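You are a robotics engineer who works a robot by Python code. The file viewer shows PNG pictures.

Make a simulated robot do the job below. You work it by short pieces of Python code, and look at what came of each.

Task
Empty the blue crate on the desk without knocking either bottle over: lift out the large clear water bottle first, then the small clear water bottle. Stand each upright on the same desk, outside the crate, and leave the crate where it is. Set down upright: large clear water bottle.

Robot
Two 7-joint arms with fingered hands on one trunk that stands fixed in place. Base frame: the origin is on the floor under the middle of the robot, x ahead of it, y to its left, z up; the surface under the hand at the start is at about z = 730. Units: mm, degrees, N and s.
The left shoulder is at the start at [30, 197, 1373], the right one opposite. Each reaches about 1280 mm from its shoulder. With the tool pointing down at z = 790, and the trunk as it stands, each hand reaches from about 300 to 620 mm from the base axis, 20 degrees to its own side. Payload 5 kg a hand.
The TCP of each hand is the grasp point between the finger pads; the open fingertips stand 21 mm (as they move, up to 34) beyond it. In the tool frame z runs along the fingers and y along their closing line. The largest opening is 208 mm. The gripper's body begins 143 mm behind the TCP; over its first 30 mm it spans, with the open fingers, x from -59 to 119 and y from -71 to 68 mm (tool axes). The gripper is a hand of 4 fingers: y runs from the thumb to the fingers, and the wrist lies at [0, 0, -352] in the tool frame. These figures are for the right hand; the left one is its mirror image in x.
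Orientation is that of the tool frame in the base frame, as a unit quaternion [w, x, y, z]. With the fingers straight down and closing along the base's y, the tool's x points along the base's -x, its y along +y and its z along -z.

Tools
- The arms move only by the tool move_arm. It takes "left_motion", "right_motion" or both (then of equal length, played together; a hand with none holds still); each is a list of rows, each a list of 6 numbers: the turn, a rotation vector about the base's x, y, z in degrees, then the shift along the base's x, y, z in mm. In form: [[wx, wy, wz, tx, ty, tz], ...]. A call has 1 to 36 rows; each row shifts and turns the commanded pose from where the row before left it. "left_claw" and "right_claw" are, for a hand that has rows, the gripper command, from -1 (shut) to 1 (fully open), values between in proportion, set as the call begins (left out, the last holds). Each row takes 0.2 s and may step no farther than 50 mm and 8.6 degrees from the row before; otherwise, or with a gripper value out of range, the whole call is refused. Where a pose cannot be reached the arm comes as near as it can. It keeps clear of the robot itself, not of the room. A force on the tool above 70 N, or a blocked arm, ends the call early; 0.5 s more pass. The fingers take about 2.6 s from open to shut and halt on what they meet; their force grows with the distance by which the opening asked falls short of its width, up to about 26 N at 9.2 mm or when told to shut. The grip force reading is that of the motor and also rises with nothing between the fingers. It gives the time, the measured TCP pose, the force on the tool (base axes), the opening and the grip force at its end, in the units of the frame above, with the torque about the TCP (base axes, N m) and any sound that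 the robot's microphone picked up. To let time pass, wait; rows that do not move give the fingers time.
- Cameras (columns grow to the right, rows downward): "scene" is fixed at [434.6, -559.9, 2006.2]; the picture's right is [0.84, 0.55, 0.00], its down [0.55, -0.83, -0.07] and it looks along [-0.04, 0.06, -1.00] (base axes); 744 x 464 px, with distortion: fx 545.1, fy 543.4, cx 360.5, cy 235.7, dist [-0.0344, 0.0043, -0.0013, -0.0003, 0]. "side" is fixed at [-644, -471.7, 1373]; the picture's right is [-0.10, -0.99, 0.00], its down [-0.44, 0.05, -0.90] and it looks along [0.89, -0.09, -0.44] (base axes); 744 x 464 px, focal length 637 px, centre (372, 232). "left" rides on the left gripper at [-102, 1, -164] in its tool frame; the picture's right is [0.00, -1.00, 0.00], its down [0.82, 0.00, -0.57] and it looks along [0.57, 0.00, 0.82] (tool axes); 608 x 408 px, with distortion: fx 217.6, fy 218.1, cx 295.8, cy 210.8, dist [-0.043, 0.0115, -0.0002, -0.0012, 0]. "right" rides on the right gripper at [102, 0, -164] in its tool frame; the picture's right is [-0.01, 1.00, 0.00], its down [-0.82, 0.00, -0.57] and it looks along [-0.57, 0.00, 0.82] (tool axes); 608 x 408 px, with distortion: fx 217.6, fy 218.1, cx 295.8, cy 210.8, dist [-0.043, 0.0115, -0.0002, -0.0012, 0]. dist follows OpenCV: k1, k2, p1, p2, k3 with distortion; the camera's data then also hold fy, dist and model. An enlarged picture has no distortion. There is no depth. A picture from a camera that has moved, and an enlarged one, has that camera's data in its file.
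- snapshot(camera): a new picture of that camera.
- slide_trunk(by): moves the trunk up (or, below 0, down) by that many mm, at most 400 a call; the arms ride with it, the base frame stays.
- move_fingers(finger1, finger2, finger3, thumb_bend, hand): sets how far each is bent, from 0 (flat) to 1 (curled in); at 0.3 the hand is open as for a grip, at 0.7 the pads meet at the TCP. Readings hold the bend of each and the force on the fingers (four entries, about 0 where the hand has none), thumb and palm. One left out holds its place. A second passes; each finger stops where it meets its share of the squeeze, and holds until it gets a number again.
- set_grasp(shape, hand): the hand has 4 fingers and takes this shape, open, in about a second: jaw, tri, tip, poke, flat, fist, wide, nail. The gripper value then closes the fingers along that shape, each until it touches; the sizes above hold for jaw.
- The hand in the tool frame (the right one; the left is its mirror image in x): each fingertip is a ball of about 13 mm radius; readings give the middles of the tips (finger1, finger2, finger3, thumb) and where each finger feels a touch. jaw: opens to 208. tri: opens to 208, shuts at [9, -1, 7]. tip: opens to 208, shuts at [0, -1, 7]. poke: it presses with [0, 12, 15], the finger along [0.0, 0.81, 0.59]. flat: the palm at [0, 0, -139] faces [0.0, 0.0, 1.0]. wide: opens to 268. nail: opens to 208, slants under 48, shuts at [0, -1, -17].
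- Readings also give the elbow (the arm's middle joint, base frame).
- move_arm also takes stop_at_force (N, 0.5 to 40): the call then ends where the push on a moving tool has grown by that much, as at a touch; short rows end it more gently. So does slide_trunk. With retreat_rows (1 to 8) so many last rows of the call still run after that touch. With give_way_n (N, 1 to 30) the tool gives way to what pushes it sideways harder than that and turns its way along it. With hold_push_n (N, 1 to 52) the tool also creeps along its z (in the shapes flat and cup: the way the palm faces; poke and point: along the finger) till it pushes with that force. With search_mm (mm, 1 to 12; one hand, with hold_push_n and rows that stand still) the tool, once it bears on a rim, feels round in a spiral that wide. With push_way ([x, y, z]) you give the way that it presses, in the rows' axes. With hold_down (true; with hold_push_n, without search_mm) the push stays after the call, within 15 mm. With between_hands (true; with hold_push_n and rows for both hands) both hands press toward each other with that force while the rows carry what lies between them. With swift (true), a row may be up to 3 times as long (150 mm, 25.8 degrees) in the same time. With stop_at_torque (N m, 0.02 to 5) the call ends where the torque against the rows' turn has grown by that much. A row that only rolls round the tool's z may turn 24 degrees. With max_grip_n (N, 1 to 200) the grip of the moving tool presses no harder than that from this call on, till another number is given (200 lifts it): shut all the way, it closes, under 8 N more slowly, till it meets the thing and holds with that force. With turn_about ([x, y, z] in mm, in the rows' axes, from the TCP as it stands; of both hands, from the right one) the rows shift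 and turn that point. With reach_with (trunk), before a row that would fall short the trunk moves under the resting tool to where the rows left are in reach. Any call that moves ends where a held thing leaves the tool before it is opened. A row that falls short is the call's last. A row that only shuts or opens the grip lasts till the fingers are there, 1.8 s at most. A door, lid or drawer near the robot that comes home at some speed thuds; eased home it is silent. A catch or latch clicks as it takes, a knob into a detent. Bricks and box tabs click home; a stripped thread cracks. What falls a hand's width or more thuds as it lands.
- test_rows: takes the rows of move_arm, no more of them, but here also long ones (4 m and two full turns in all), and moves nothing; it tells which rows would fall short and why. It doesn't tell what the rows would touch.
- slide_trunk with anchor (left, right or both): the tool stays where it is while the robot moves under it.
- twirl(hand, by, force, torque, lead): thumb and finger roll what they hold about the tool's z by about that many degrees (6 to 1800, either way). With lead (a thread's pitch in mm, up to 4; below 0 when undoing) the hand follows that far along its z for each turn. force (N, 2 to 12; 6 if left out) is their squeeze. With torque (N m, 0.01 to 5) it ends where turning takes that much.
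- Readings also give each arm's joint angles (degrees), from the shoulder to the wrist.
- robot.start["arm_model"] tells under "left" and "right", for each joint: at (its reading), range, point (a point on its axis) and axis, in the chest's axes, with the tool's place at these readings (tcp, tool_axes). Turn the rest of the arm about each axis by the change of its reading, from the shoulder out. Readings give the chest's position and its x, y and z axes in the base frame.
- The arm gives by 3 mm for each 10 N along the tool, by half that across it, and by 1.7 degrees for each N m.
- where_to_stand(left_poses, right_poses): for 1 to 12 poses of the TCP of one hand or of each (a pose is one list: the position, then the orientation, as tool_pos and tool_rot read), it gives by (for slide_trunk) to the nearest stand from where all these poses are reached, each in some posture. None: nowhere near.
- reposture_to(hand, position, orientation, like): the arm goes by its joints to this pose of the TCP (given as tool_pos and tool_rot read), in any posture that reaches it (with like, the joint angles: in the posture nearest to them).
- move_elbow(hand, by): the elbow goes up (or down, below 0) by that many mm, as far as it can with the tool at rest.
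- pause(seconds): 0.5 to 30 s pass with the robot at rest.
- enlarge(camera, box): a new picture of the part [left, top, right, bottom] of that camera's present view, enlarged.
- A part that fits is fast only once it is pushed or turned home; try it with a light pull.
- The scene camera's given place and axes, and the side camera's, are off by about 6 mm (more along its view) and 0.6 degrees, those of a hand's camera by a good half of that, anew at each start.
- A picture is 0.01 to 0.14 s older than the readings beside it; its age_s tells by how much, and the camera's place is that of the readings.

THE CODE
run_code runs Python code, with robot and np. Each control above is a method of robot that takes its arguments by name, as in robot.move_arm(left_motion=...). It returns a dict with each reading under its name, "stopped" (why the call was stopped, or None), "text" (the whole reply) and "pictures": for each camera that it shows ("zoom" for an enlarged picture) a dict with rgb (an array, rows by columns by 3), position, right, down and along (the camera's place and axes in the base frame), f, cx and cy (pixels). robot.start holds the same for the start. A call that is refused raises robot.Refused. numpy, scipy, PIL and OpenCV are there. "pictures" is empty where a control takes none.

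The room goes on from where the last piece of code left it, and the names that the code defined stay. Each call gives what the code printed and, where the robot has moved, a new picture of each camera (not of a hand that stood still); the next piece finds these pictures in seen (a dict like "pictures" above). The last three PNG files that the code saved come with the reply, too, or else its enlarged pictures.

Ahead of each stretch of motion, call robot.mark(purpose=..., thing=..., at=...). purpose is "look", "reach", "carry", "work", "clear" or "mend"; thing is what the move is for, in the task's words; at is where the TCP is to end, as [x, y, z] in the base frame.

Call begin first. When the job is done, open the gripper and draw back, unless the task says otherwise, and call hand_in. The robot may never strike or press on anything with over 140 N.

Request:
begin()

```text
The code runs in /workdir/runs/start0.
clock: 0.0
left_tool_pos: [650.8, -63.5, 1008.2]
left_tool_rot: [0.0, 0.0, 1.0, 0.002]
left_ft_force: [-0.1, -0.2, -1.1]
left_torque: [-0.02, -0.02, -0.02]
left_finger_gap: 207.8
left_grasp_force: 0.0
left_shape: jaw
left_bend: [0.3, 0.3, 0.3, 0.3]
left_finger forces: [0.0, 0.0, 0.1, 0.1, 0.0, 0.0]
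left_fingertips: [[-37.4, 117.2, 7.8], [0.3, 117.2, 7.6], [37.4, 116.9, 7.3], [-0.1, -120.8, 6.2]]
left_joint angles: [-39.0, 54.7, -24.8, 98.3, 2.7, 37.6, 110.4]
left_elbow: [362.8, 50.8, 1686.0]
right_tool_pos: [260.6, -887.1, 1105.3]
right_tool_rot: [0.0, 0.0, 1.0, 0.0]
right_ft_force: [-0.7, -0.5, -0.5]
right_torque: [0.02, -0.01, 0.03]
right_finger_gap: 208.0
right_grasp_force: 0.0
right_shape: jaw
right_bend: [0.3, 0.3, 0.3, 0.3]
right_finger forces: [0.0, 0.1, 0.0, 0.1, 0.0, 0.0]
right_fingertips: [[37.1, 115.4, 9.2], [0.6, 116.8, 9.6], [-37.0, 115.8, 8.9], [0.2, -119.1, 5.3]]
right_joint angles: [90.2, 24.6, 28.4, 86.7, -24.1, 54.5, -144.7]
right_elbow: [47.9, -560.1, 1684.9]
trunk travel left (down, up): [-225.0, 265.0]
chest position: [3.9, -4.4, 1370.7]
chest axes: [[1.0, -0.0002, -0.0028], [0.0002, 1.0, 0.0033], [0.0028, -0.0033, 1.0]]
at 0 s; pictures: scene, right, left, side
```

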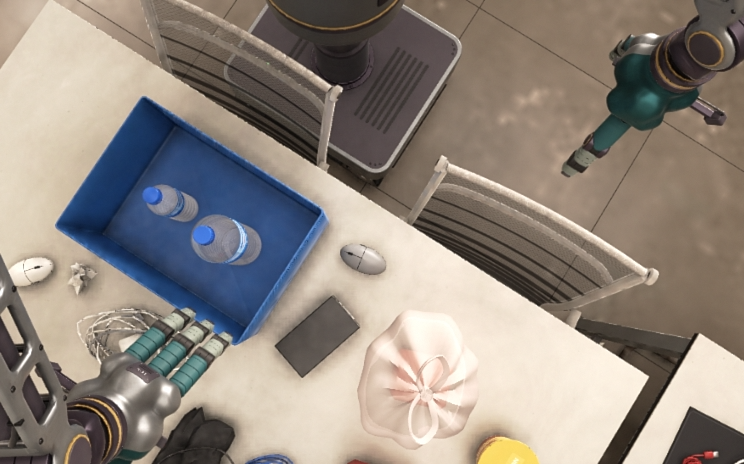

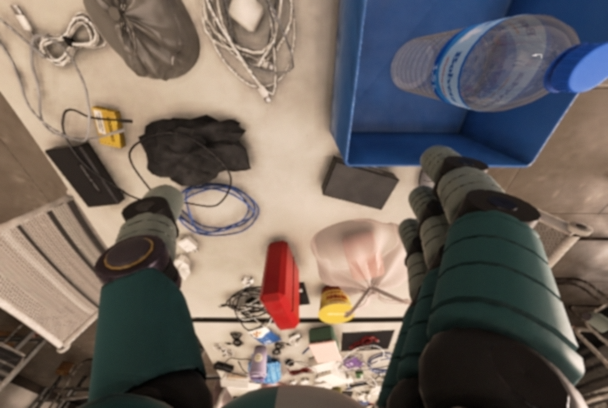

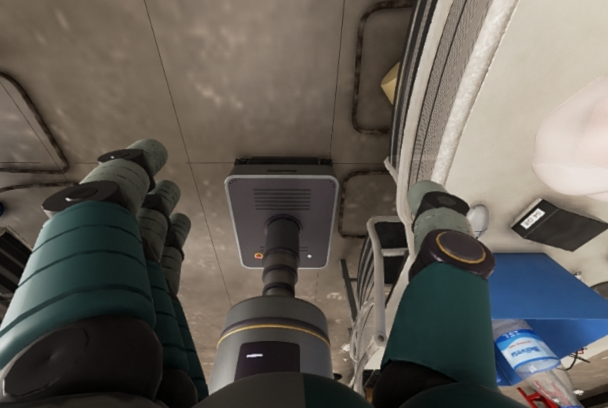

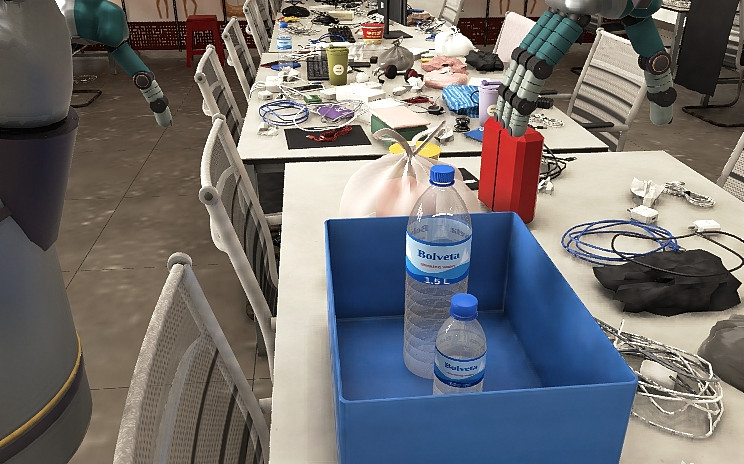

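```python
import numpy as np, cv2, json
from PIL import Image
S=robot.start
print(S.keys())
for k,p in S['pictures'].items():
    print(k,{a:(b if a!='rgb' else b.shape) for a,b in p.items()})
print(json.dumps(S['arm_model'],default=str))
z1=robot.enlarge(camera='scene',box=[40,80,350,360])
z2=robot.enlarge(camera='side',box=[300,140,660,464])
z3=robot.enlarge(camera='right',box=[320,0,608,200])
for z in (z1,z2,z3):
    print({a:(b if a!='rgb' else b.shape) for a,b in z['pictures']['zoom'].items()})
```

```text
dict_keys(['stopped', 'text', 'clock', 'left_tool_pos', 'left_tool_rot', 'left_ft_force', 'left_torque', 'left_finger_gap', 'left_grasp_force', 'left_shape', 'left_bend', 'left_finger forces', 'left_fingertips', 'left_joint angles', 'left_elbow', 'right_tool_pos', 'right_tool_rot', 'right_ft_force', 'right_torque', 'right_finger_gap', 'right_grasp_force', 'right_shape', 'right_bend', 'right_finger forces', 'right_fingertips', 'right_joint angles', 'right_elbow', 'trunk travel left (down, up)', 'chest position', 'chest axes', 'pictures', 'arm_model'])
scene {'position': array([ 434.6, -559.9, 2006.2]), 'right': array([0.837 , 0.5472, 0.    ]), 'down': array([ 0.5458, -0.8349, -0.0708]), 'along': array([-0.0387,  0.0593, -0.9975]), 'f': 545.1, 'cx': 360.5, 'cy': 235.7, 'fy': 543.4, 'dist': array([-0.0344,  0.0043, -0.0013, -0.0003,  0.    ]), 'model': 'radial', 'age_s': 0.02, 'rgb': (464, 744, 3)}
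right {'position': array([ 157.3, -886.7, 1270.7]), 'right': array([5.9e-03, 1.0e+00, 7.0e-04]), 'down': array([ 0.8216, -0.0053,  0.57  ]), 'along': array([ 0.57  , -0.0028, -0.8216]), 'f': 217.6, 'cx': 295.8, 'cy': 210.8, 'fy': 218.1, 'dist': array([-0.043 ,  0.0115, -0.0002, -0.0012,  0.    ]), 'model': 'radial', 'age_s': 0.026, 'rgb': (408, 608, 3)}
left {'position': array([ 752.4,  -62.8, 1171.7]), 'right': array([ 0.0036, -1.    , -0.0016]), 'down': array([-0.8207, -0.0039,  0.5714]), 'along': array([-5.714e-01, -7.000e-04, -8.207e-01]), 'f': 217.6, 'cx': 295.8, 'cy': 210.8, 'fy': 218.1, 'dist': array([-0.043 ,  0.0115, -0.0002, -0.0012,  0.    ]), 'model': 'radial', 'age_s': 0.032, 'rgb': (408, 608, 3)}
side {'position': array([-644. , -471.7, 1373. ]), 'right': array([-0.1024, -0.9947,  0.    ]), 'down': array([-0.4417,  0.0455, -0.896 ]), 'along': array([ 0.8913, -0.0917, -0.444 ]), 'f': 637.4, 'cx': 372.0, 'cy': 232.0, 'age_s': 0.026, 'rgb': (464, 744, 3)}
{"left": {"at": [-39.02, 54.67, -24.77, 98.31, 2.67, 37.59, 110.43], "range": [[-129.0, 129.0], [-84.0, 118.0], [-147.0, 147.0], [2.0, 147.0], [-164.0, 164.0], [-115.0, 115.0], [-172.0, 172.0]], "point": [[26.7, 139.8, -165.9], [26.2, 201.4, 1.1], [116.9, 160.9, 104.8], [357.5, 55.3, 316.8], [469.9, 11.0, 231.8], [642.7, -54.4, -5.0], [643.0, -54.8, -75.0]], "axis": [[-0.0026, 0.346, 0.9383], [0.6303, 0.729, -0.2671], [-0.6318, 0.2818, -0.7221], [0.3833, 0.9233, 0.0249], [-0.5752, 0.2175, 0.7885], [0.3492, 0.937, -0.0037], [-0.0045, 0.0057, 1.0]], "slides": [false, false, false, false, false, false, false], "tcp": [644.3, -56.4, -357.1], "tool_axes": [[-1.0, 0.0001, -0.0045], [0.0002, 1.0, -0.0057], [0.0045, -0.0057, -1.0]]}, "right": {"at": [90.21, 24.62, 28.37, 86.75, -24.1, 54.49, -144.69], "range": [[-129.0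, 129.0], [-84.0, 118.0], [-147.0, 147.0], [2.0, 147.0], [-164.0, 164.0], [-115.0, 115.0], [-172.0, 172.0]], "point": [[26.7, -131.9, -165.0], [26.2, -192.4, 2.4], [25.7, -292.9, 104.8], [44.9, -554.7, 317.2], [110.5, -677.8, 268.2], [252.5, -878.4, 95.7], [252.8, -878.8, 25.7]], "axis": [[0.0026, 0.3398, -0.9405], [1.0, -0.0035, 0.0015], [-0.0035, -0.7008, 0.7134], [0.8805, 0.3359, 0.3344], [0.473, -0.6681, -0.5744], [0.8162, 0.5777, 0.0002], [0.0047, -0.0062, -1.0]], "slides": [false, false, false, false, false, false, false], "tcp": [254.2, -880.6, -256.5], "tool_axes": [[-1.0, 0.0002, -0.0047], [0.0003, 1.0, -0.0062], [0.0047, -0.0062, -1.0]]}}
{'position': array([ 434.6, -559.9, 2006.2]), 'right': array([0.837 , 0.5472, 0.    ]), 'down': array([ 0.5458, -0.8349, -0.0708]), 'along': array([-0.0387,  0.0593, -0.9975]), 'f': 884.4, 'cx': 641.6, 'cy': 256.2, 'age_s': 0.02, 'rgb': (462, 744, 3)}
{'position': array([-644. , -471.7, 1373. ]), 'right': array([-0.1024, -0.9947,  0.    ]), 'down': array([-0.4417,  0.0455, -0.896 ]), 'along': array([ 0.8913, -0.0917, -0.444 ]), 'f': 912.8, 'cx': 217.3, 'cy': 131.8, 'age_s': 0.026, 'rgb': (464, 744, 3)}
{'position': array([ 157.3, -886.7, 1270.7]), 'right': array([5.9e-03, 1.0e+00, 7.0e-04]), 'down': array([ 0.8216, -0.0053,  0.57  ]), 'along': array([ 0.57  , -0.0028, -0.8216]), 'f': 427.3, 'cx': -39.5, 'cy': 430.6, 'age_s': 0.026, 'rgb': (410, 608, 3)}
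at 0 s; pictures: 002_zoom.png, 003_zoom.png, 004_zoom.png
```

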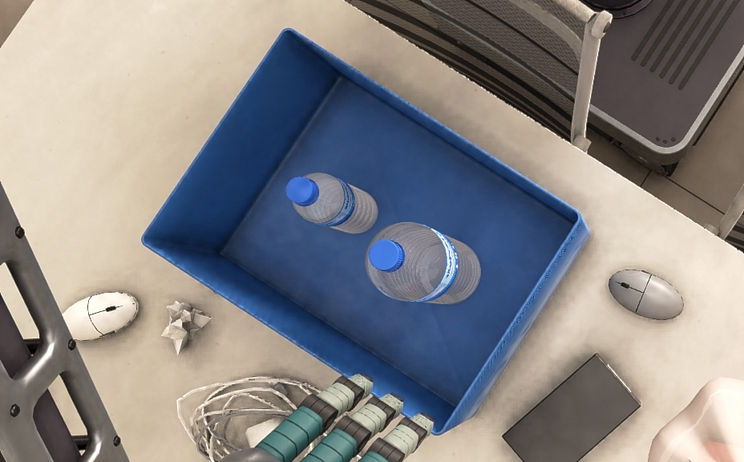

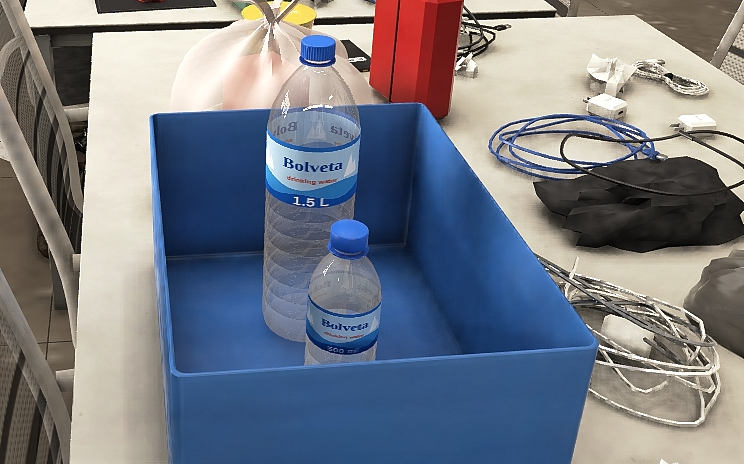

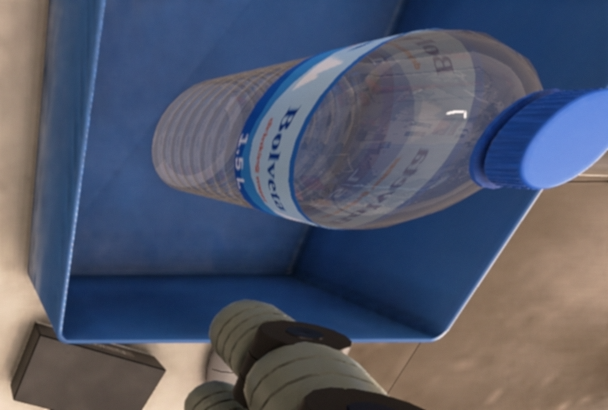

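```python
Zs,Zd,Zr=[z['pictures']['zoom'] for z in (z1,z2,z3)]
P=S['pictures']
def ray(p,u,v):
    fx=p['f']; fy=p.get('fy',fx)
    if 'dist' in p and p['dist'] is not None:
        K=np.array([[fx,0,p['cx']],[0,fy,p['cy']],[0,0,1.]])
        x,y=cv2.undistortPoints(np.array([[[u,v]]],float),K,np.array(p['dist'],float))[0,0]
    else:
        x=(u-p['cx'])/fx; y=(v-p['cy'])/fy
    d=x*np.array(p['right'])+y*np.array(p['down'])+np.array(p['along'])
    return np.array(p['position'],float),d/np.linalg.norm(d)
def onz(p,u,v,z):
    o,d=ray(p,u,v); return o+d*(z-o[2])/d[2]
def tri(*obs):
    A=np.zeros((3,3));b=np.zeros(3);R=[]
    for p,u,v in obs:
        o,d=ray(p,u,v);M=np.eye(3)-np.outer(d,d);A+=M;b+=M@o;R.append((o,M))
    X=np.linalg.solve(A,b)
    return X.round(1),[round(float(np.linalg.norm(M@(X-o))),1) for o,M in R]
def proj(p,X):
    X=np.atleast_2d(np.array(X,float))-p['position']
    c=np.stack([X@p['right'],X@p['down'],X@p['along']],1)
    fx=p['f']; fy=p.get('fy',fx)
    K=np.array([[fx,0,p['cx']],[0,fy,p['cy']],[0,0,1.]])
    d=np.array(p['dist'],float) if 'dist' in p else np.zeros(5)
    return cv2.projectPoints(c,np.zeros(3),np.zeros(3),K,d)[0][:,0]
print('big cap',tri((Zs,383,254),(Zd,318,41)))
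print('big cap3',tri((Zs,383,254),(Zd,318,41),(Zr,577,140)))
print('small cap',tri((Zs,299,190),(Zd,349,229)))
print('rim far-left(+x,+y)',tri((Zs,582,217),(Zd,152,116),(Zr,440,338)))
print('rim far-right',tri((Zs,440,433),(Zd,422,104),(Zr,62,340)))
print('rim near-left',tri((Zs,287,29),(Zd,174,375)))
print('rim near-right',tri((Zs,143,241),(Zd,597,346)))
print('floor far-right',tri((Zd,407,244),(Zr,72,276)))
print('big base',onz(Zs,447,272,735),onz(Zd,305,322,735))
print('small base',onz(Zs,353,211,735))
sc=P['scene'];sd=P['side']
print('desk corner',tri((sc,648,375),(sd,285,163)))
for n,(u,v) in dict(corner=(648,375),corner0=(52,0),e=(0,68),mouse=(363,259),phone1=(334,296),phone2=(360,327),phone3=(302,377),phone4=(275,346),mouse2=(30,271),star=(81,277),bag=(420,380),cable=(110,335)).items():
    print(n,onz(sc,u,v,730).round())
```

```text
big cap (array([ 165.2, -652.7, 1062.3]), [0.6, 0.6])
big cap3 (array([ 162.7, -650.5, 1066.7]), [4.2, 3.3, 5.3])
small cap (array([   5.5, -654. ,  950.7]), [1.9, 1.9])
rim far-left(+x,+y) (array([ 301.4, -492.5,  930.5]), [5.1, 4.3, 6.6])
rim far-right (array([ 303. , -806.4,  927.1]), [3.4, 4.6, 5.7])
rim near-left (array([-133.3, -496.4,  924.9]), [3.5, 3.5])
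rim near-right (array([-130.5, -814.1,  922.2]), [1.3, 1.3])
floor far-right (array([ 278.3, -779.3,  763. ]), [24.1, 24.1])
big base [ 163.34752198 -656.65545809  735.        ] [ 154.56257532 -651.54593134  735.        ]
small base [ 8.03326422e-02 -6.57865382e+02  7.35000000e+02]
desk corner (array([1126.2, -394.9,  729.1]), [4.1, 4.1])
corner [1126. -391.  730.]
corner0 [-569. -412.  730.]
e [-576. -622.  730.]
mouse [ 420. -527.  730.]
phone1 [ 411. -636.  730.]
phone2 [ 501. -663.  730.]
phone3 [ 452. -833.  730.]
phone4 [ 360. -808.  730.]
mouse2 [-223. -983.  730.]
star [-112. -926.  730.]
bag [ 684. -690.  730.]
cable [   23. -1000.   730.]
at 0 s; pictures: none, as the robot has not moved
```

```python
z4=robot.enlarge(camera='side',box=[340,155,560,400]); Z4=z4['pictures']['zoom']
print({a:(b if a!='rgb' else b.shape) for a,b in Z4.items()})
im=Z4['rgb'].copy()
im=cv2.resize(im,None,fx=2,fy=2,interpolation=cv2.INTER_CUBIC)
for (x,y,zs,r) in ((164,-653,range(740,1080,20),47),(4,-655,range(850,960,20),32)):
    for z in zs:
        a=proj(Z4,[[x-r*0.2,y-r*.98,z],[x+r*.2,y+r*.98,z]])*2+0.5
        for q in a: cv2.circle(im,(int(q[0]),int(q[1])),2,(255,0,0),-1)
        cv2.putText(im,str(z),(int(a[0][0])+6,int(a[0][1])+4),cv2.FONT_HERSHEY_SIMPLEX,0.4,(255,255,0),1)
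Image.fromarray(im).save('prof.png')
im=cv2.resize(sc['rgb'],None,fx=2,fy=2,interpolation=cv2.INTER_CUBIC)
for x in range(-600,900,100):
    for y in range(-1200,-300,100):
        q=proj(sc,[x,y,730])[0]*2+0.5
        cv2.circle(im,(int(q[0]),int(q[1])),3,(255,0,0),-1)
        cv2.putText(im,f'{x//100},{y//100}',(int(q[0])+4,int(q[1])),cv2.FONT_HERSHEY_SIMPLEX,0.4,(0,120,0),1)
Image.fromarray(im).save('grid.png')
def T(rows):
    r=robot.test_rows(right_motion=rows); print(r['text']); return r
T([[0,0,0,-97,234,30],[0,0,0,0,0,-185],[0,0,0,0,0,270],[0,0,0,-450,0,0],[0,0,0,0,0,-270]])
T([[0,0,0,-97,234,30],[0,0,0,0,0,-185],[0,0,0,0,0,270],[0,0,-45,-450,0,0],[0,0,0,0,0,-270]])
```

```text
{'position': array([-644. , -471.7, 1373. ]), 'right': array([-0.1024, -0.9947,  0.    ]), 'down': array([-0.4417,  0.0455, -0.896 ]), 'along': array([ 0.8913, -0.0917, -0.444 ]), 'f': 1207.2, 'cx': 224.3, 'cy': 145.8, 'age_s': 0.026, 'rgb': (464, 744, 3)}
every row is in reach
right fingertips at the last pose, as now bent (base frame): [[-325.0, -537.0, 944.0], [-288.0, -537.0, 944.0], [-251.0, -537.0, 944.0], [-288.0, -772.0, 947.0]]
every row is in reach
right fingertips at the last pose, as now bent (base frame): [[-232.0, -544.0, 944.0], [-206.0, -571.0, 944.0], [-180.0, -597.0, 944.0], [-372.0, -737.0, 947.0]]
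at 0 s; pictures: scene, side, prof.png, grid.png
```

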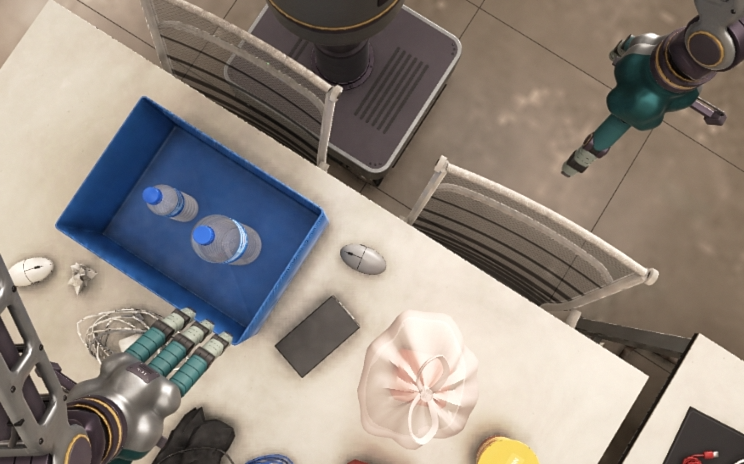

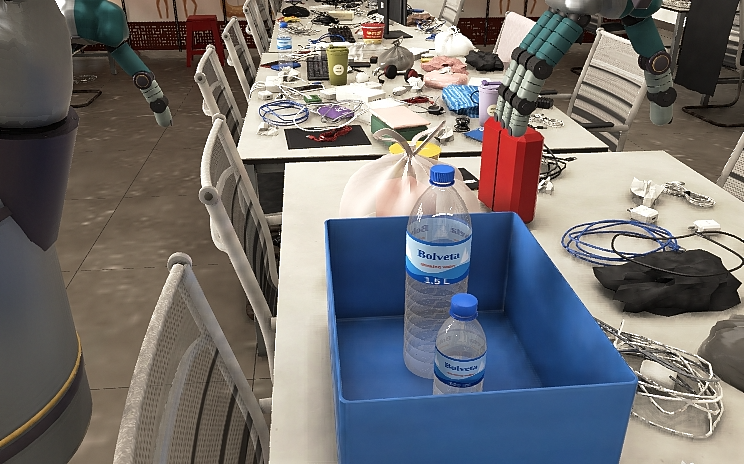

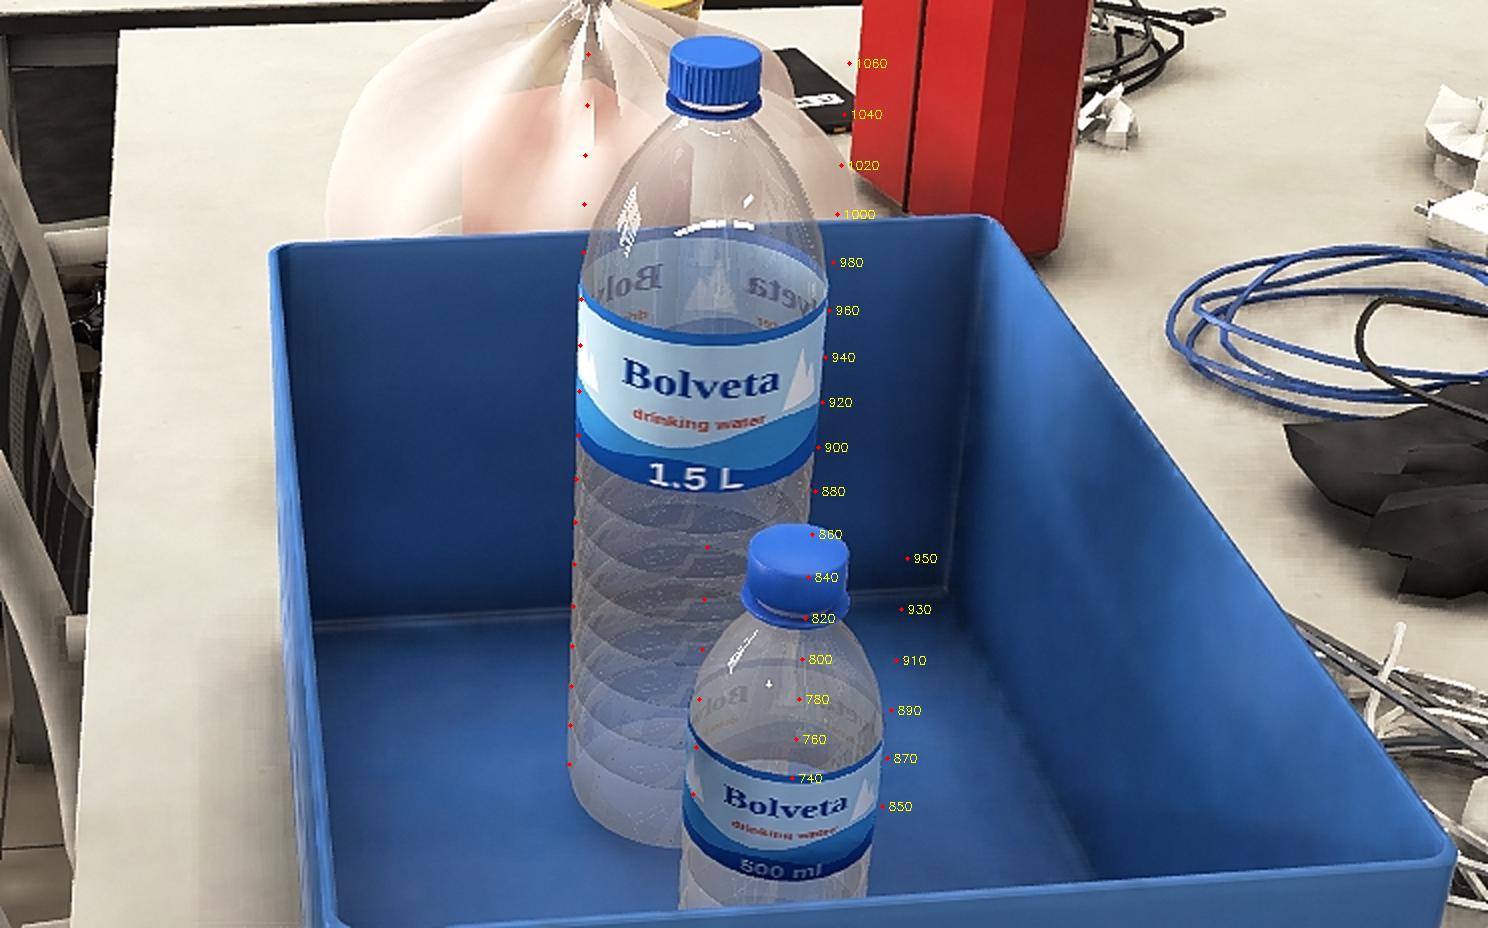

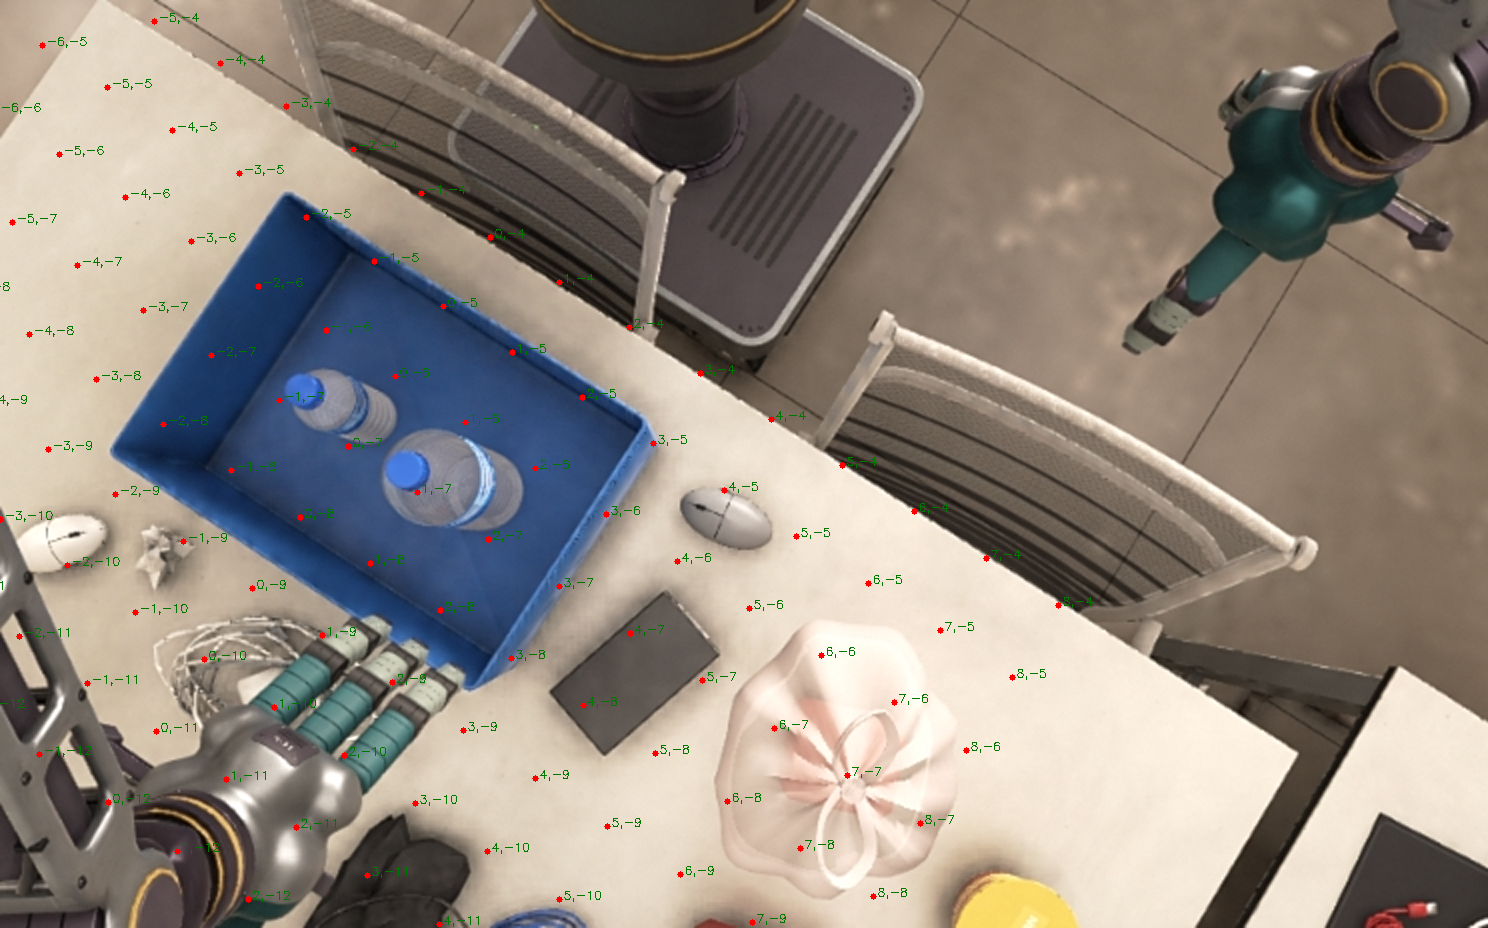

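```python
from scipy.spatial.transform import Rotation as Rot
AM=S['arm_model']['right']; q0=np.array(AM['at']); rng=np.array(AM['range'])
CP=np.array(S['chest position']); CA=np.array(S['chest axes']).T
def fk(q):
    R=np.eye(3);t=np.zeros(3);pts=[];axs=[]
    for i in range(7):
        p=np.array(AM['point'][i]);a=np.array(AM['axis'][i]);a=a/np.linalg.norm(a)
        pts.append(CA@(R@p+t)+CP);axs.append(CA@R@a)
        Ri=Rot.from_rotvec(a*np.radians(q[i]-q0[i])).as_matrix()
        t=R@(p-Ri@p)+t;R=R@Ri
    return CA@(R@np.array(AM['tcp'])+t)+CP,CA@R@np.array(AM['tool_axes']).T,np.array(pts),np.array(axs)
R0=np.diag([-1.,1,-1])
def Rz(a): return Rot.from_euler('z',a,degrees=True).as_matrix()
def ik(q,p,R):
    q=q.copy()
    for it in range(300):
        x,Rc,pts,axs=fk(q)
        e=np.r_[(p-x)/1000,Rot.from_matrix(R@Rc.T).as_rotvec()*.3]
        if np.linalg.norm(e)<1e-5:break
        J=np.vstack([np.cross(axs,(x-pts)/1000).T,axs.T*.3])
        dq=np.degrees(J.T@np.linalg.solve(J@J.T+1e-5*np.eye(6),e))
        q+=dq*min(1,1/np.abs(dq).max())
    return q
print(fk(q0)[0])
q=q0
for p,a in [((163,-653,1130),0),((163,-653,945),0),((163,-653,1210),0),((-280,-560,1210),-40),((-280,-560,942),-40),((-280,-560,1130),-40),((4,-655,1100),-20),((4,-655,860),-20),((4,-655,1100),-20),((-280,-770,1100),-40),((-280,-770,858),-40)]:
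    q=ik(q,np.array(p,float),Rz(a)@R0);print(p,a,q.round(),fk(q)[2][3].round())
print(proj(sc,[[-280,-560,730],[-280,-560,1060],[-280,-770,730],[-280,-770,950]]))
```

```text
[ 257.20568 -884.20439 1110.58226]
(163, -653, 1130) 0 [ 101.   -2.   29.  127.   -9.   36. -155.] [  47. -383. 1815.]
(163, -653, 945) 0 [  88.   20.   16.  128.  -41.   17. -125.] [  50. -537. 1710.]
(163, -653, 1210) 0 [ 101.  -10.   27.  124.   -1.   46. -162.] [  58. -320. 1836.]
(-280, -560, 1210) -40 [ 119.   -4.  -18.  123.   18.   48. -198.] [  16. -359. 1824.]
(-280, -560, 942) -40 [ 126.   24.   -5.  128.   50.   19. -227.] [-110. -517. 1702.]
(-280, -560, 1130) -40 [ 118.    3.  -18.  127.   25.   39. -204.] [ -12. -408. 1802.]
(4, -655, 1100) -20 [  99.   -1.    5.  130.    3.   31. -166.] [  28. -394. 1810.]
(4, -655, 860) -20 [  95.   29.    2.  127.   -1.    3. -162.] [   7. -588. 1651.]
(4, -655, 1100) -20 [  99.   -1.    5.  130.    3.   31. -166.] [  28. -394. 1810.]
(-280, -770, 1100) -40 [ 116.   18.   -6.  100.   17.   46. -182.] [ -57. -505. 1730.]
(-280, -770, 858) -40 [ 117.   40.   -1.   98.   23.   26. -187.] [-122. -598. 1588.]
[[111.75118821 111.33976391]
 [ 29.67685803  57.34304947]
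 [ 61.67989715 183.57648436]
 [  1.90722473 165.28702643]]
at 0 s; pictures: none, as the robot has not moved
```

```python
from scipy.ndimage import gaussian_filter1d
def path(way,step=38,blend=25,ramp=3,nmax=36):
    # way: list of (x,y,z,yaw); corners rounded, speed eased at both ends
    W=np.array(way,float)
    seg=np.maximum(np.linalg.norm(np.diff(W[:,:3],axis=0),axis=1),np.abs(np.diff(W[:,3]))*step/7.5)
    s=np.r_[0,np.cumsum(seg)]; L=s[-1]; u=np.linspace(0,L,int(L)+2)
    D=np.stack([np.interp(u,s,W[:,i]) for i in range(4)],1)
    if blend:
        k=int(min(4*blend,len(D)-1))
        E=np.vstack([2*D[0]-D[k:0:-1],D,2*D[-1]-D[-2:-k-2:-1]])
        D=gaussian_filter1d(E,blend,axis=0,mode='nearest')[k:-k]; D[0]=W[0]; D[-1]=W[-1]
    n=2
    while True:
        v=np.array([min(1,(i+1)/(ramp+1),(n-i)/(ramp+1)) for i in range(n)])
        if L/v.sum()*v.max()<=step: break
        n+=1
    c=np.r_[0,np.cumsum(v)]/v.sum()*L
    Q=np.stack([np.interp(c,u,D[:,i]) for i in range(4)],1)
    d=np.diff(Q,axis=0)
    assert n<=nmax,n
    return [[0,0,float(a[3]),float(a[0]),float(a[1]),float(a[2])] for a in d],Q
def yaw_of(r):
    w,x,y,z=r['right_tool_rot']; R=Rot.from_quat([x,y,z,w]).as_matrix()
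    return Rot.from_matrix(R@R0.T).as_rotvec(degrees=True)
def show(r):
    print('stopped',r['stopped'],'rot',yaw_of(r).round(2))
    for k in r:
        if k.startswith('right') or k in('clock','chest position') or 'sound' in k: print(' ',k,r[k])
claw=lambda g: g/104-1
rows,Q=path([(260.6,-887.1,1105.3,0),(232,-818,1128,-9),(163,-653,1128,-30)])
print(Q.round())
t=robot.test_rows(right_motion=rows);print(t['text'])
robot.mark(purpose='reach',thing='large clear water bottle',at=[163,-653,955])
r=robot.move_arm(right_motion=rows,right_claw=claw(150));show(r)
```

```text
[[ 2.610e+02 -8.870e+02  1.105e+03  0.000e+00]
 [ 2.570e+02 -8.790e+02  1.108e+03 -1.000e+00]
 [ 2.510e+02 -8.630e+02  1.113e+03 -3.000e+00]
 [ 2.400e+02 -8.380e+02  1.121e+03 -6.000e+00]
 [ 2.270e+02 -8.050e+02  1.127e+03 -1.100e+01]
 [ 2.130e+02 -7.720e+02  1.128e+03 -1.500e+01]
 [ 1.980e+02 -7.380e+02  1.128e+03 -1.900e+01]
 [ 1.840e+02 -7.040e+02  1.128e+03 -2.400e+01]
 [ 1.740e+02 -6.780e+02  1.128e+03 -2.700e+01]
 [ 1.670e+02 -6.610e+02  1.128e+03 -2.900e+01]
 [ 1.630e+02 -6.530e+02  1.128e+03 -3.000e+01]]
every row is in reach
right fingertips at the last pose, as now bent (base frame): [[188.0, -534.0, 1121.0], [220.0, -552.0, 1121.0], [252.0, -571.0, 1121.0], [102.0, -756.0, 1125.0]]
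stopped None rot [  0.12  -0.12 -30.02]
  clock 2.6
  right_tool_pos [161.8, -653.0, 1129.6]
  right_tool_rot [0.001, 0.259, 0.966, 0.001]
  right_ft_force [0.5, -0.1, 0.0]
  right_torque [0.03, 0.02, 0.04]
  right_finger_gap 148.9
  right_grasp_force 0.1
  right_shape jaw
  right_bend [0.41, 0.41, 0.41, 0.42]
  right_finger forces [0.1, 0.1, 0.0, 0.1, 0.0, 0.0]
  right_fingertips [[36.9, 87.3, 8.1], [-0.2, 88.6, 9.2], [-36.9, 88.3, 9.5], [-0.2, -89.4, 5.9]]
  right_joint angles [94.4, -2.6, 22.0, 127.6, -8.2, 36.0, -126.5]
  right_elbow [44.2, -379.3, 1816.5]
  right joints allow a turn about the tool's z of [300.0, -40.0]
  chest position [2.4, -3.4, 1370.9]
at 3 s; pictures: scene, right, side
```

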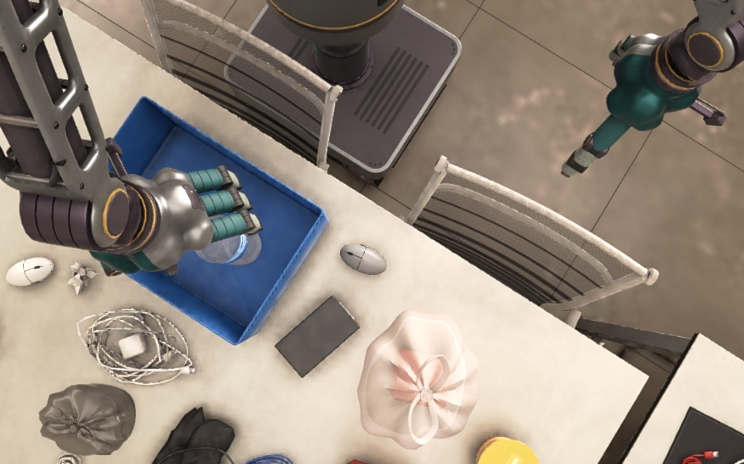

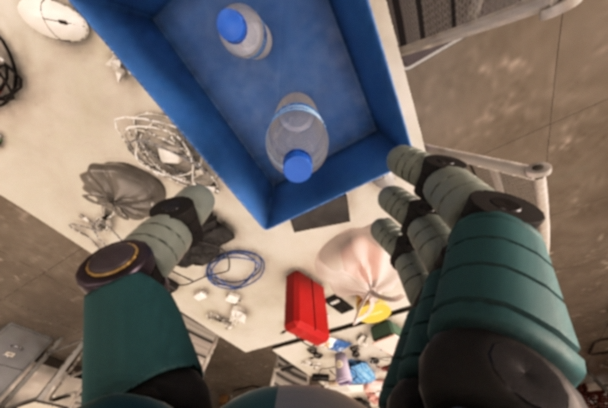

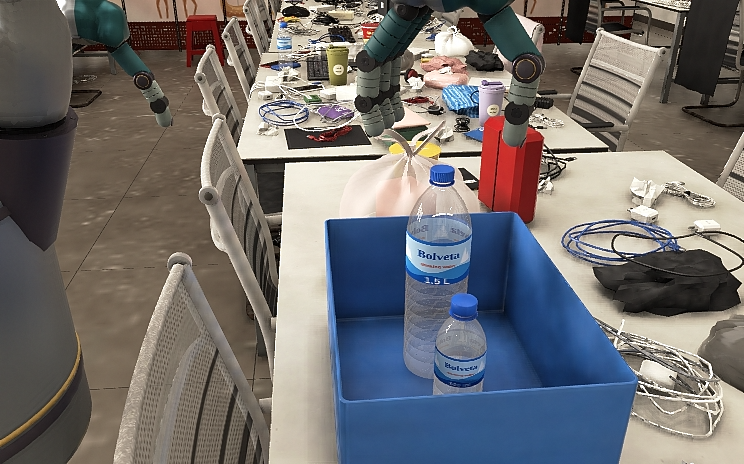

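```python
H1=seen['right']
z5=robot.enlarge(camera='right',box=[170,0,400,200]); Z5=z5['pictures']['zoom']
print({a:(b if a!='rgb' else b.shape) for a,b in Z5.items()})
print(proj(Z5,[[163,-653,1063],[4,-655,950],[163,-653,735],[4,-655,735]]))
z6=robot.enlarge(camera='side',box=[330,60,570,210]); Z6=z6['pictures']['zoom']
def tips(r):
    w,x,y,z=r['right_tool_rot']; R=Rot.from_quat([x,y,z,w]).as_matrix()
    return np.array(r['right_fingertips'])@R.T+np.array(r['right_tool_pos'])
im=Z6['rgb'].copy()
for q in proj(Z6,np.vstack([tips(r),[163,-653,1063]])): cv2.circle(im,(int(round(q[0])),int(round(q[1]))),3,(255,0,0),-1)
im2=Z5['rgb'].copy()
for q in proj(Z5,[[163,-653,1063],[4,-655,950],[163,-653,735],[4,-655,735]]): cv2.circle(im2,(int(round(q[0])),int(round(q[1]))),2,(255,0,0),-1)
Image.fromarray(im).save('a.png');Image.fromarray(cv2.resize(im2,None,fx=2,fy=2)).save('b.png')
```

```text
{'position': array([  74.3, -602. , 1291.8]), 'right': array([0.5036, 0.8639, 0.0052]), 'down': array([ 0.7085, -0.4164,  0.5698]), 'along': array([ 0.4944, -0.2832, -0.8218]), 'f': 429.4, 'cx': 325.1, 'cy': 430.7, 'age_s': 0.022, 'rgb': (410, 608, 3)}
[[324.090077   350.0060646 ]
 [188.6771108   64.84978761]
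 [323.19807847 236.6037781 ]
 [242.63412565  92.34088893]]
at 3 s; pictures: a.png, b.png
```

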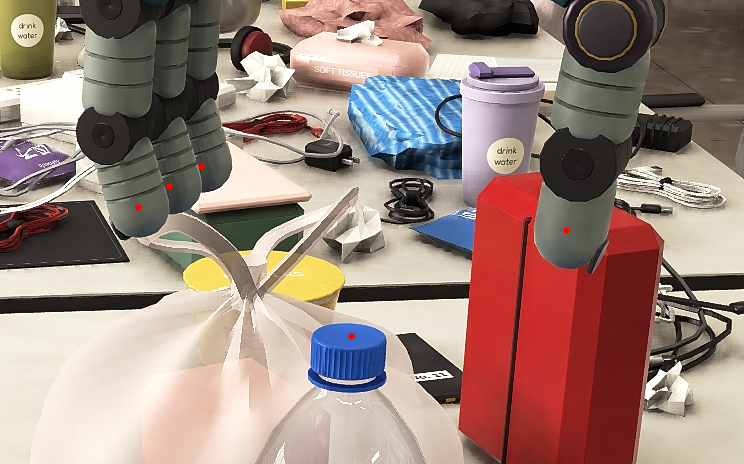

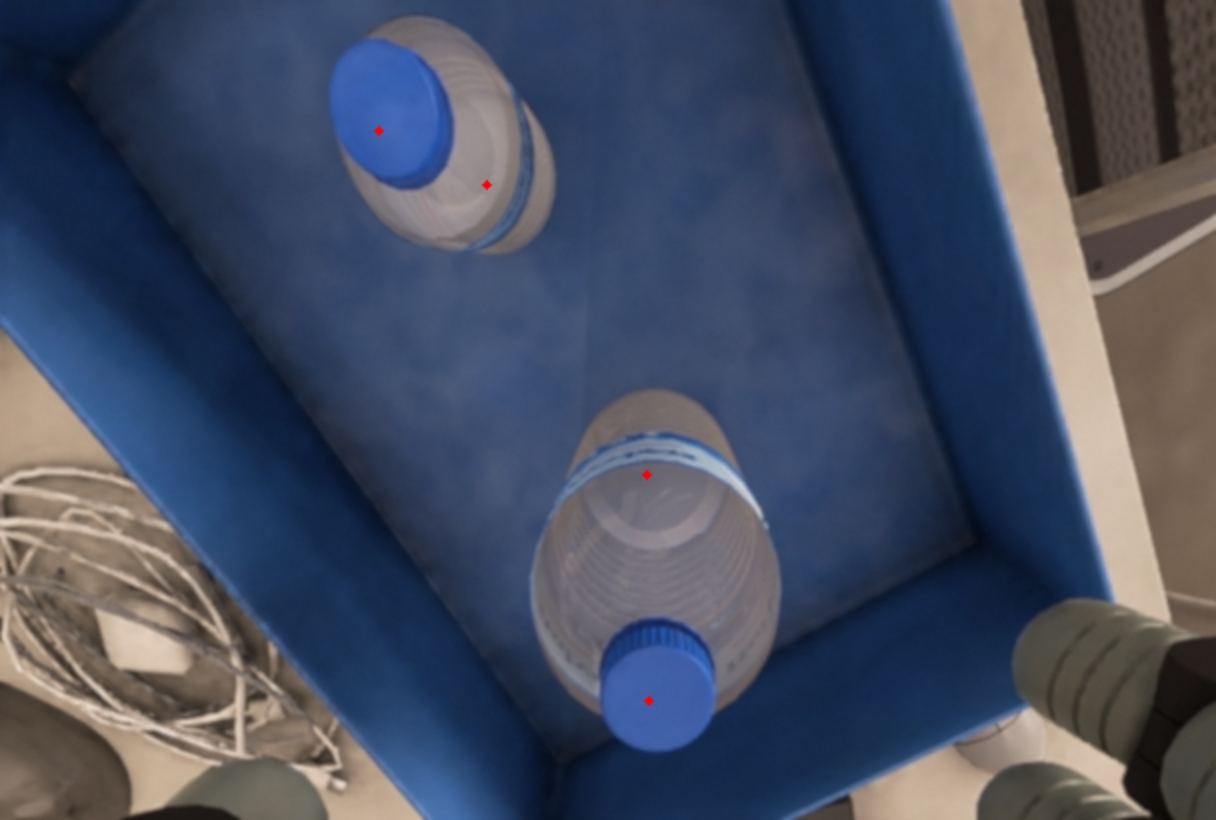

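```python
print('big',tri((Z5,329,348.3),(Z6,348.5,335)),tri((Z5,329,348.3),(Zr,577,140)),onz(Z5,329,348.3,1063))
print('small',tri((Z5,193,53),(Zd,349,229)),onz(Z5,193,53,950))
print('big base',onz(Z5,328,236,735))
```

```text
big (array([ 163.3, -650.9, 1063.3]), [0.9, 0.9]) (array([ 160.5, -648.3, 1071.1]), [0.1, 0.1]) [ 163.50467852 -650.02794564 1063.        ]
small (array([   1.5, -649.8,  953.1]), [1.1, 1.1]) [   1.08782483 -649.14506609  950.        ]
big base [ 165.31109167 -647.65232523  735.        ]
at 3 s; pictures: none, as the robot has not moved
```

```python
np.set_printoptions(suppress=True)
p=r['right_tool_pos']
rows,Q=path([(*p,-30),(163,-651,955,-30)],step=32,blend=0,ramp=2)
r=robot.move_arm(right_motion=rows);show(r)
if r['stopped'] is None and np.linalg.norm(r['right_ft_force'])<3:
    r=robot.move_arm(right_motion=[[0]*6],right_claw=-1);show(r)
```

```text
stopped None rot [  0.     0.   -30.02]
  clock 5.4
  right_tool_pos [161.7, -651.9, 956.3]
  right_tool_rot [0.0, 0.259, 0.966, 0.0]
  right_ft_force [0.0, 0.5, 0.4]
  right_torque [-0.02, -0.03, -0.02]
  right_finger_gap 148.9
  right_grasp_force 0.0
  right_shape jaw
  right_bend [0.41, 0.41, 0.41, 0.42]
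  right_finger forces [0.0, 0.0, 0.0, 0.1, 0.1, 0.1]
  right_fingertips [[36.9, 87.3, 8.1], [-0.2, 88.6, 9.2], [-36.9, 88.3, 9.5], [-0.2, -89.4, 5.9]]
  right_joint angles [86.9, 17.9, 14.7, 129.3, -36.0, 16.8, -100.6]
  right_elbow [50.5, -525.0, 1725.1]
  right joints allow a turn about the tool's z of [360.0, -100.0]
  chest position [2.3, -3.6, 1370.7]
stopped None rot [  0.     0.   -30.02]
  clock 8.7
  right_tool_pos [161.8, -652.1, 956.0]
  right_tool_rot [0.0, 0.259, 0.966, 0.0]
  right_ft_force [0.5, 1.2, -0.2]
  right_mean force [0.01, -0.01, 0.09]
  right_torque [-0.03, 0.03, 0.01]
  right_finger_gap 81.0
  right_grasp_force 0.0
  right_shape jaw
  right_bend [0.58, 0.54, 0.58, 0.52]
  right_finger forces [0.0, 0.4, 0.0, 0.0, 0.4, 0.0]
  right_fingertips [[36.5, 43.3, 9.1], [0.2, 54.3, 8.1], [-36.6, 44.2, 8.6], [0.4, -62.2, 5.2]]
  right_touch [None, [-2.8, 42.1, 7.6], None, [2.9, -48.9, 6.1]]
  right_joint angles [86.9, 17.9, 14.7, 129.3, -36.0, 16.9, -100.6]
  right_elbow [50.5, -525.0, 1725.1]
  right joints allow a turn about the tool's z of [360.0, -100.0]
  chest position [2.4, -3.8, 1370.7]
at 9 s; pictures: scene, right, side
```

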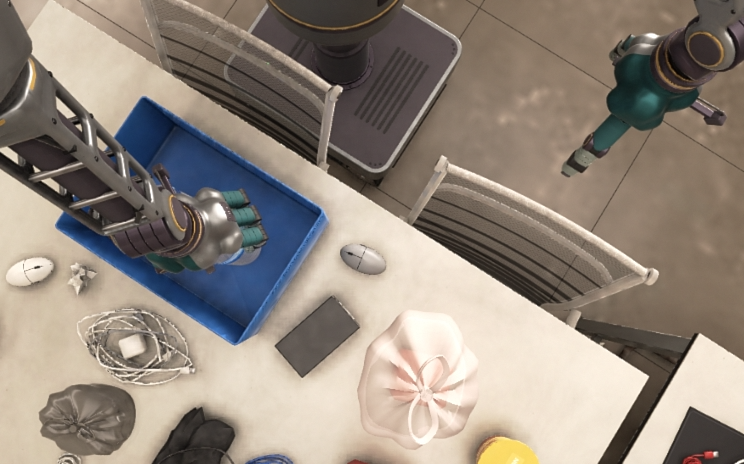

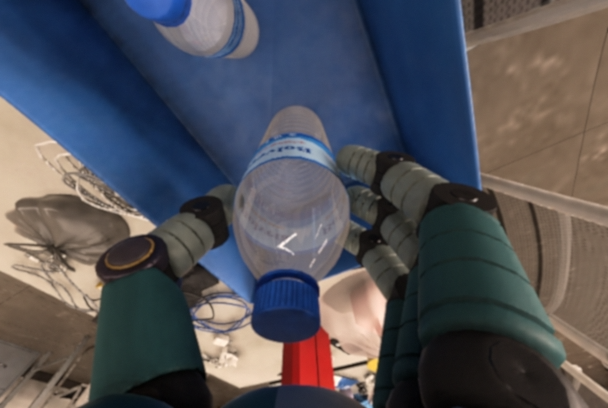

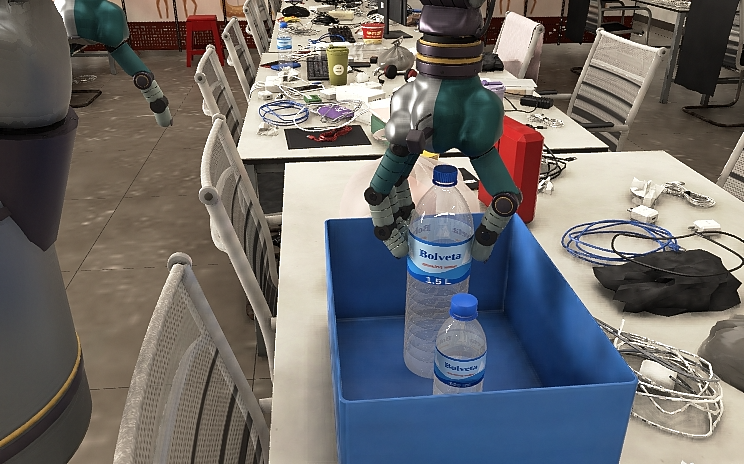

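```python
print(r['text'])
r=robot.pause(seconds=0.5);show(r)
z7=robot.enlarge(camera='side',box=[340,155,560,400]); Z7=z7['pictures']['zoom']
```

```text
clock: 8.7
left_tool_pos: [650.8, -63.3, 1008.1]
left_tool_rot: [0.0, 0.0, 1.0, 0.002]
left_ft_force: [0.0, 0.0, -0.3]
left_mean force: [-0.03, -0.15, -0.08]
left_torque: [0.02, -0.04, 0.02]
left_finger_gap: 207.8
left_grasp_force: 0.1
left_shape: jaw
left_bend: [0.3, 0.3, 0.3, 0.3]
left_finger forces: [0.1, 0.0, 0.0, 0.0, 0.1, 0.0]
left_fingertips: [[-37.4, 117.2, 7.8], [0.3, 117.2, 7.6], [37.4, 116.9, 7.3], [-0.1, -120.8, 6.2]]
left_joint angles: [-39.1, 54.8, -24.8, 98.2, 2.7, 37.8, 110.5]
left_elbow: [360.3, 46.5, 1683.5]
right_tool_pos: [161.8, -652.1, 956.0]
right_tool_rot: [0.0, 0.259, 0.966, 0.0]
right_ft_force: [0.5, 1.2, -0.2]
right_mean force: [0.01, -0.01, 0.09]
right_torque: [-0.03, 0.03, 0.01]
right_finger_gap: 81.0
right_grasp_force: 0.0
right_shape: jaw
right_bend: [0.58, 0.54, 0.58, 0.52]
right_finger forces: [0.0, 0.4, 0.0, 0.0, 0.4, 0.0]
right_fingertips: [[36.5, 43.3, 9.1], [0.2, 54.3, 8.1], [-36.6, 44.2, 8.6], [0.4, -62.2, 5.2]]
right_touch: [-, [-2.8, 42.1, 7.6], -, [2.9, -48.9, 6.1]]
right_joint angles: [86.9, 17.9, 14.7, 129.3, -36.0, 16.9, -100.6]
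right_elbow: [50.5, -525.0, 1725.1]
right joints allow a turn about the tool's z of: [360.0, -100.0]
trunk travel left (down, up): [-225.0, 265.0]
chest position: [2.4, -3.8, 1370.7]
chest axes: [[1.0, 0.0, -0.0026], [0.0, 1.0, 0.0028], [0.0026, -0.0028, 1.0]]
stopped None rot [  0.     0.   -30.02]
  clock 9.2
  right_tool_pos [161.8, -652.0, 956.2]
  right_tool_rot [0.0, 0.259, 0.966, 0.0]
  right_ft_force [-0.3, -0.2, -0.5]
  right_mean force [0.12, 0.4, 0.95]
  right_torque [0.01, -0.01, 0.0]
  right_finger_gap 77.5
  right_grasp_force 14.0
  right_shape jaw
  right_bend [0.59, 0.54, 0.61, 0.51]
  right_finger forces [0.1, 0.1, 1.8, 0.0, 1.6, 0.0]
  right_fingertips [[36.9, 39.8, 9.0], [-0.4, 54.7, 9.3], [-37.2, 35.5, 9.1], [1.1, -63.9, 5.8]]
  right_touch [None, None, [-29.2, 28.4, 8.5], [3.2, -49.6, 6.0]]
  right_joint angles [86.9, 17.9, 14.7, 129.3, -35.9, 16.9, -100.6]
  right_elbow [50.5, -525.0, 1725.1]
  chest position [2.5, -3.7, 1370.7]
at 9 s; pictures: scene, right, side, 018_zoom.png
```

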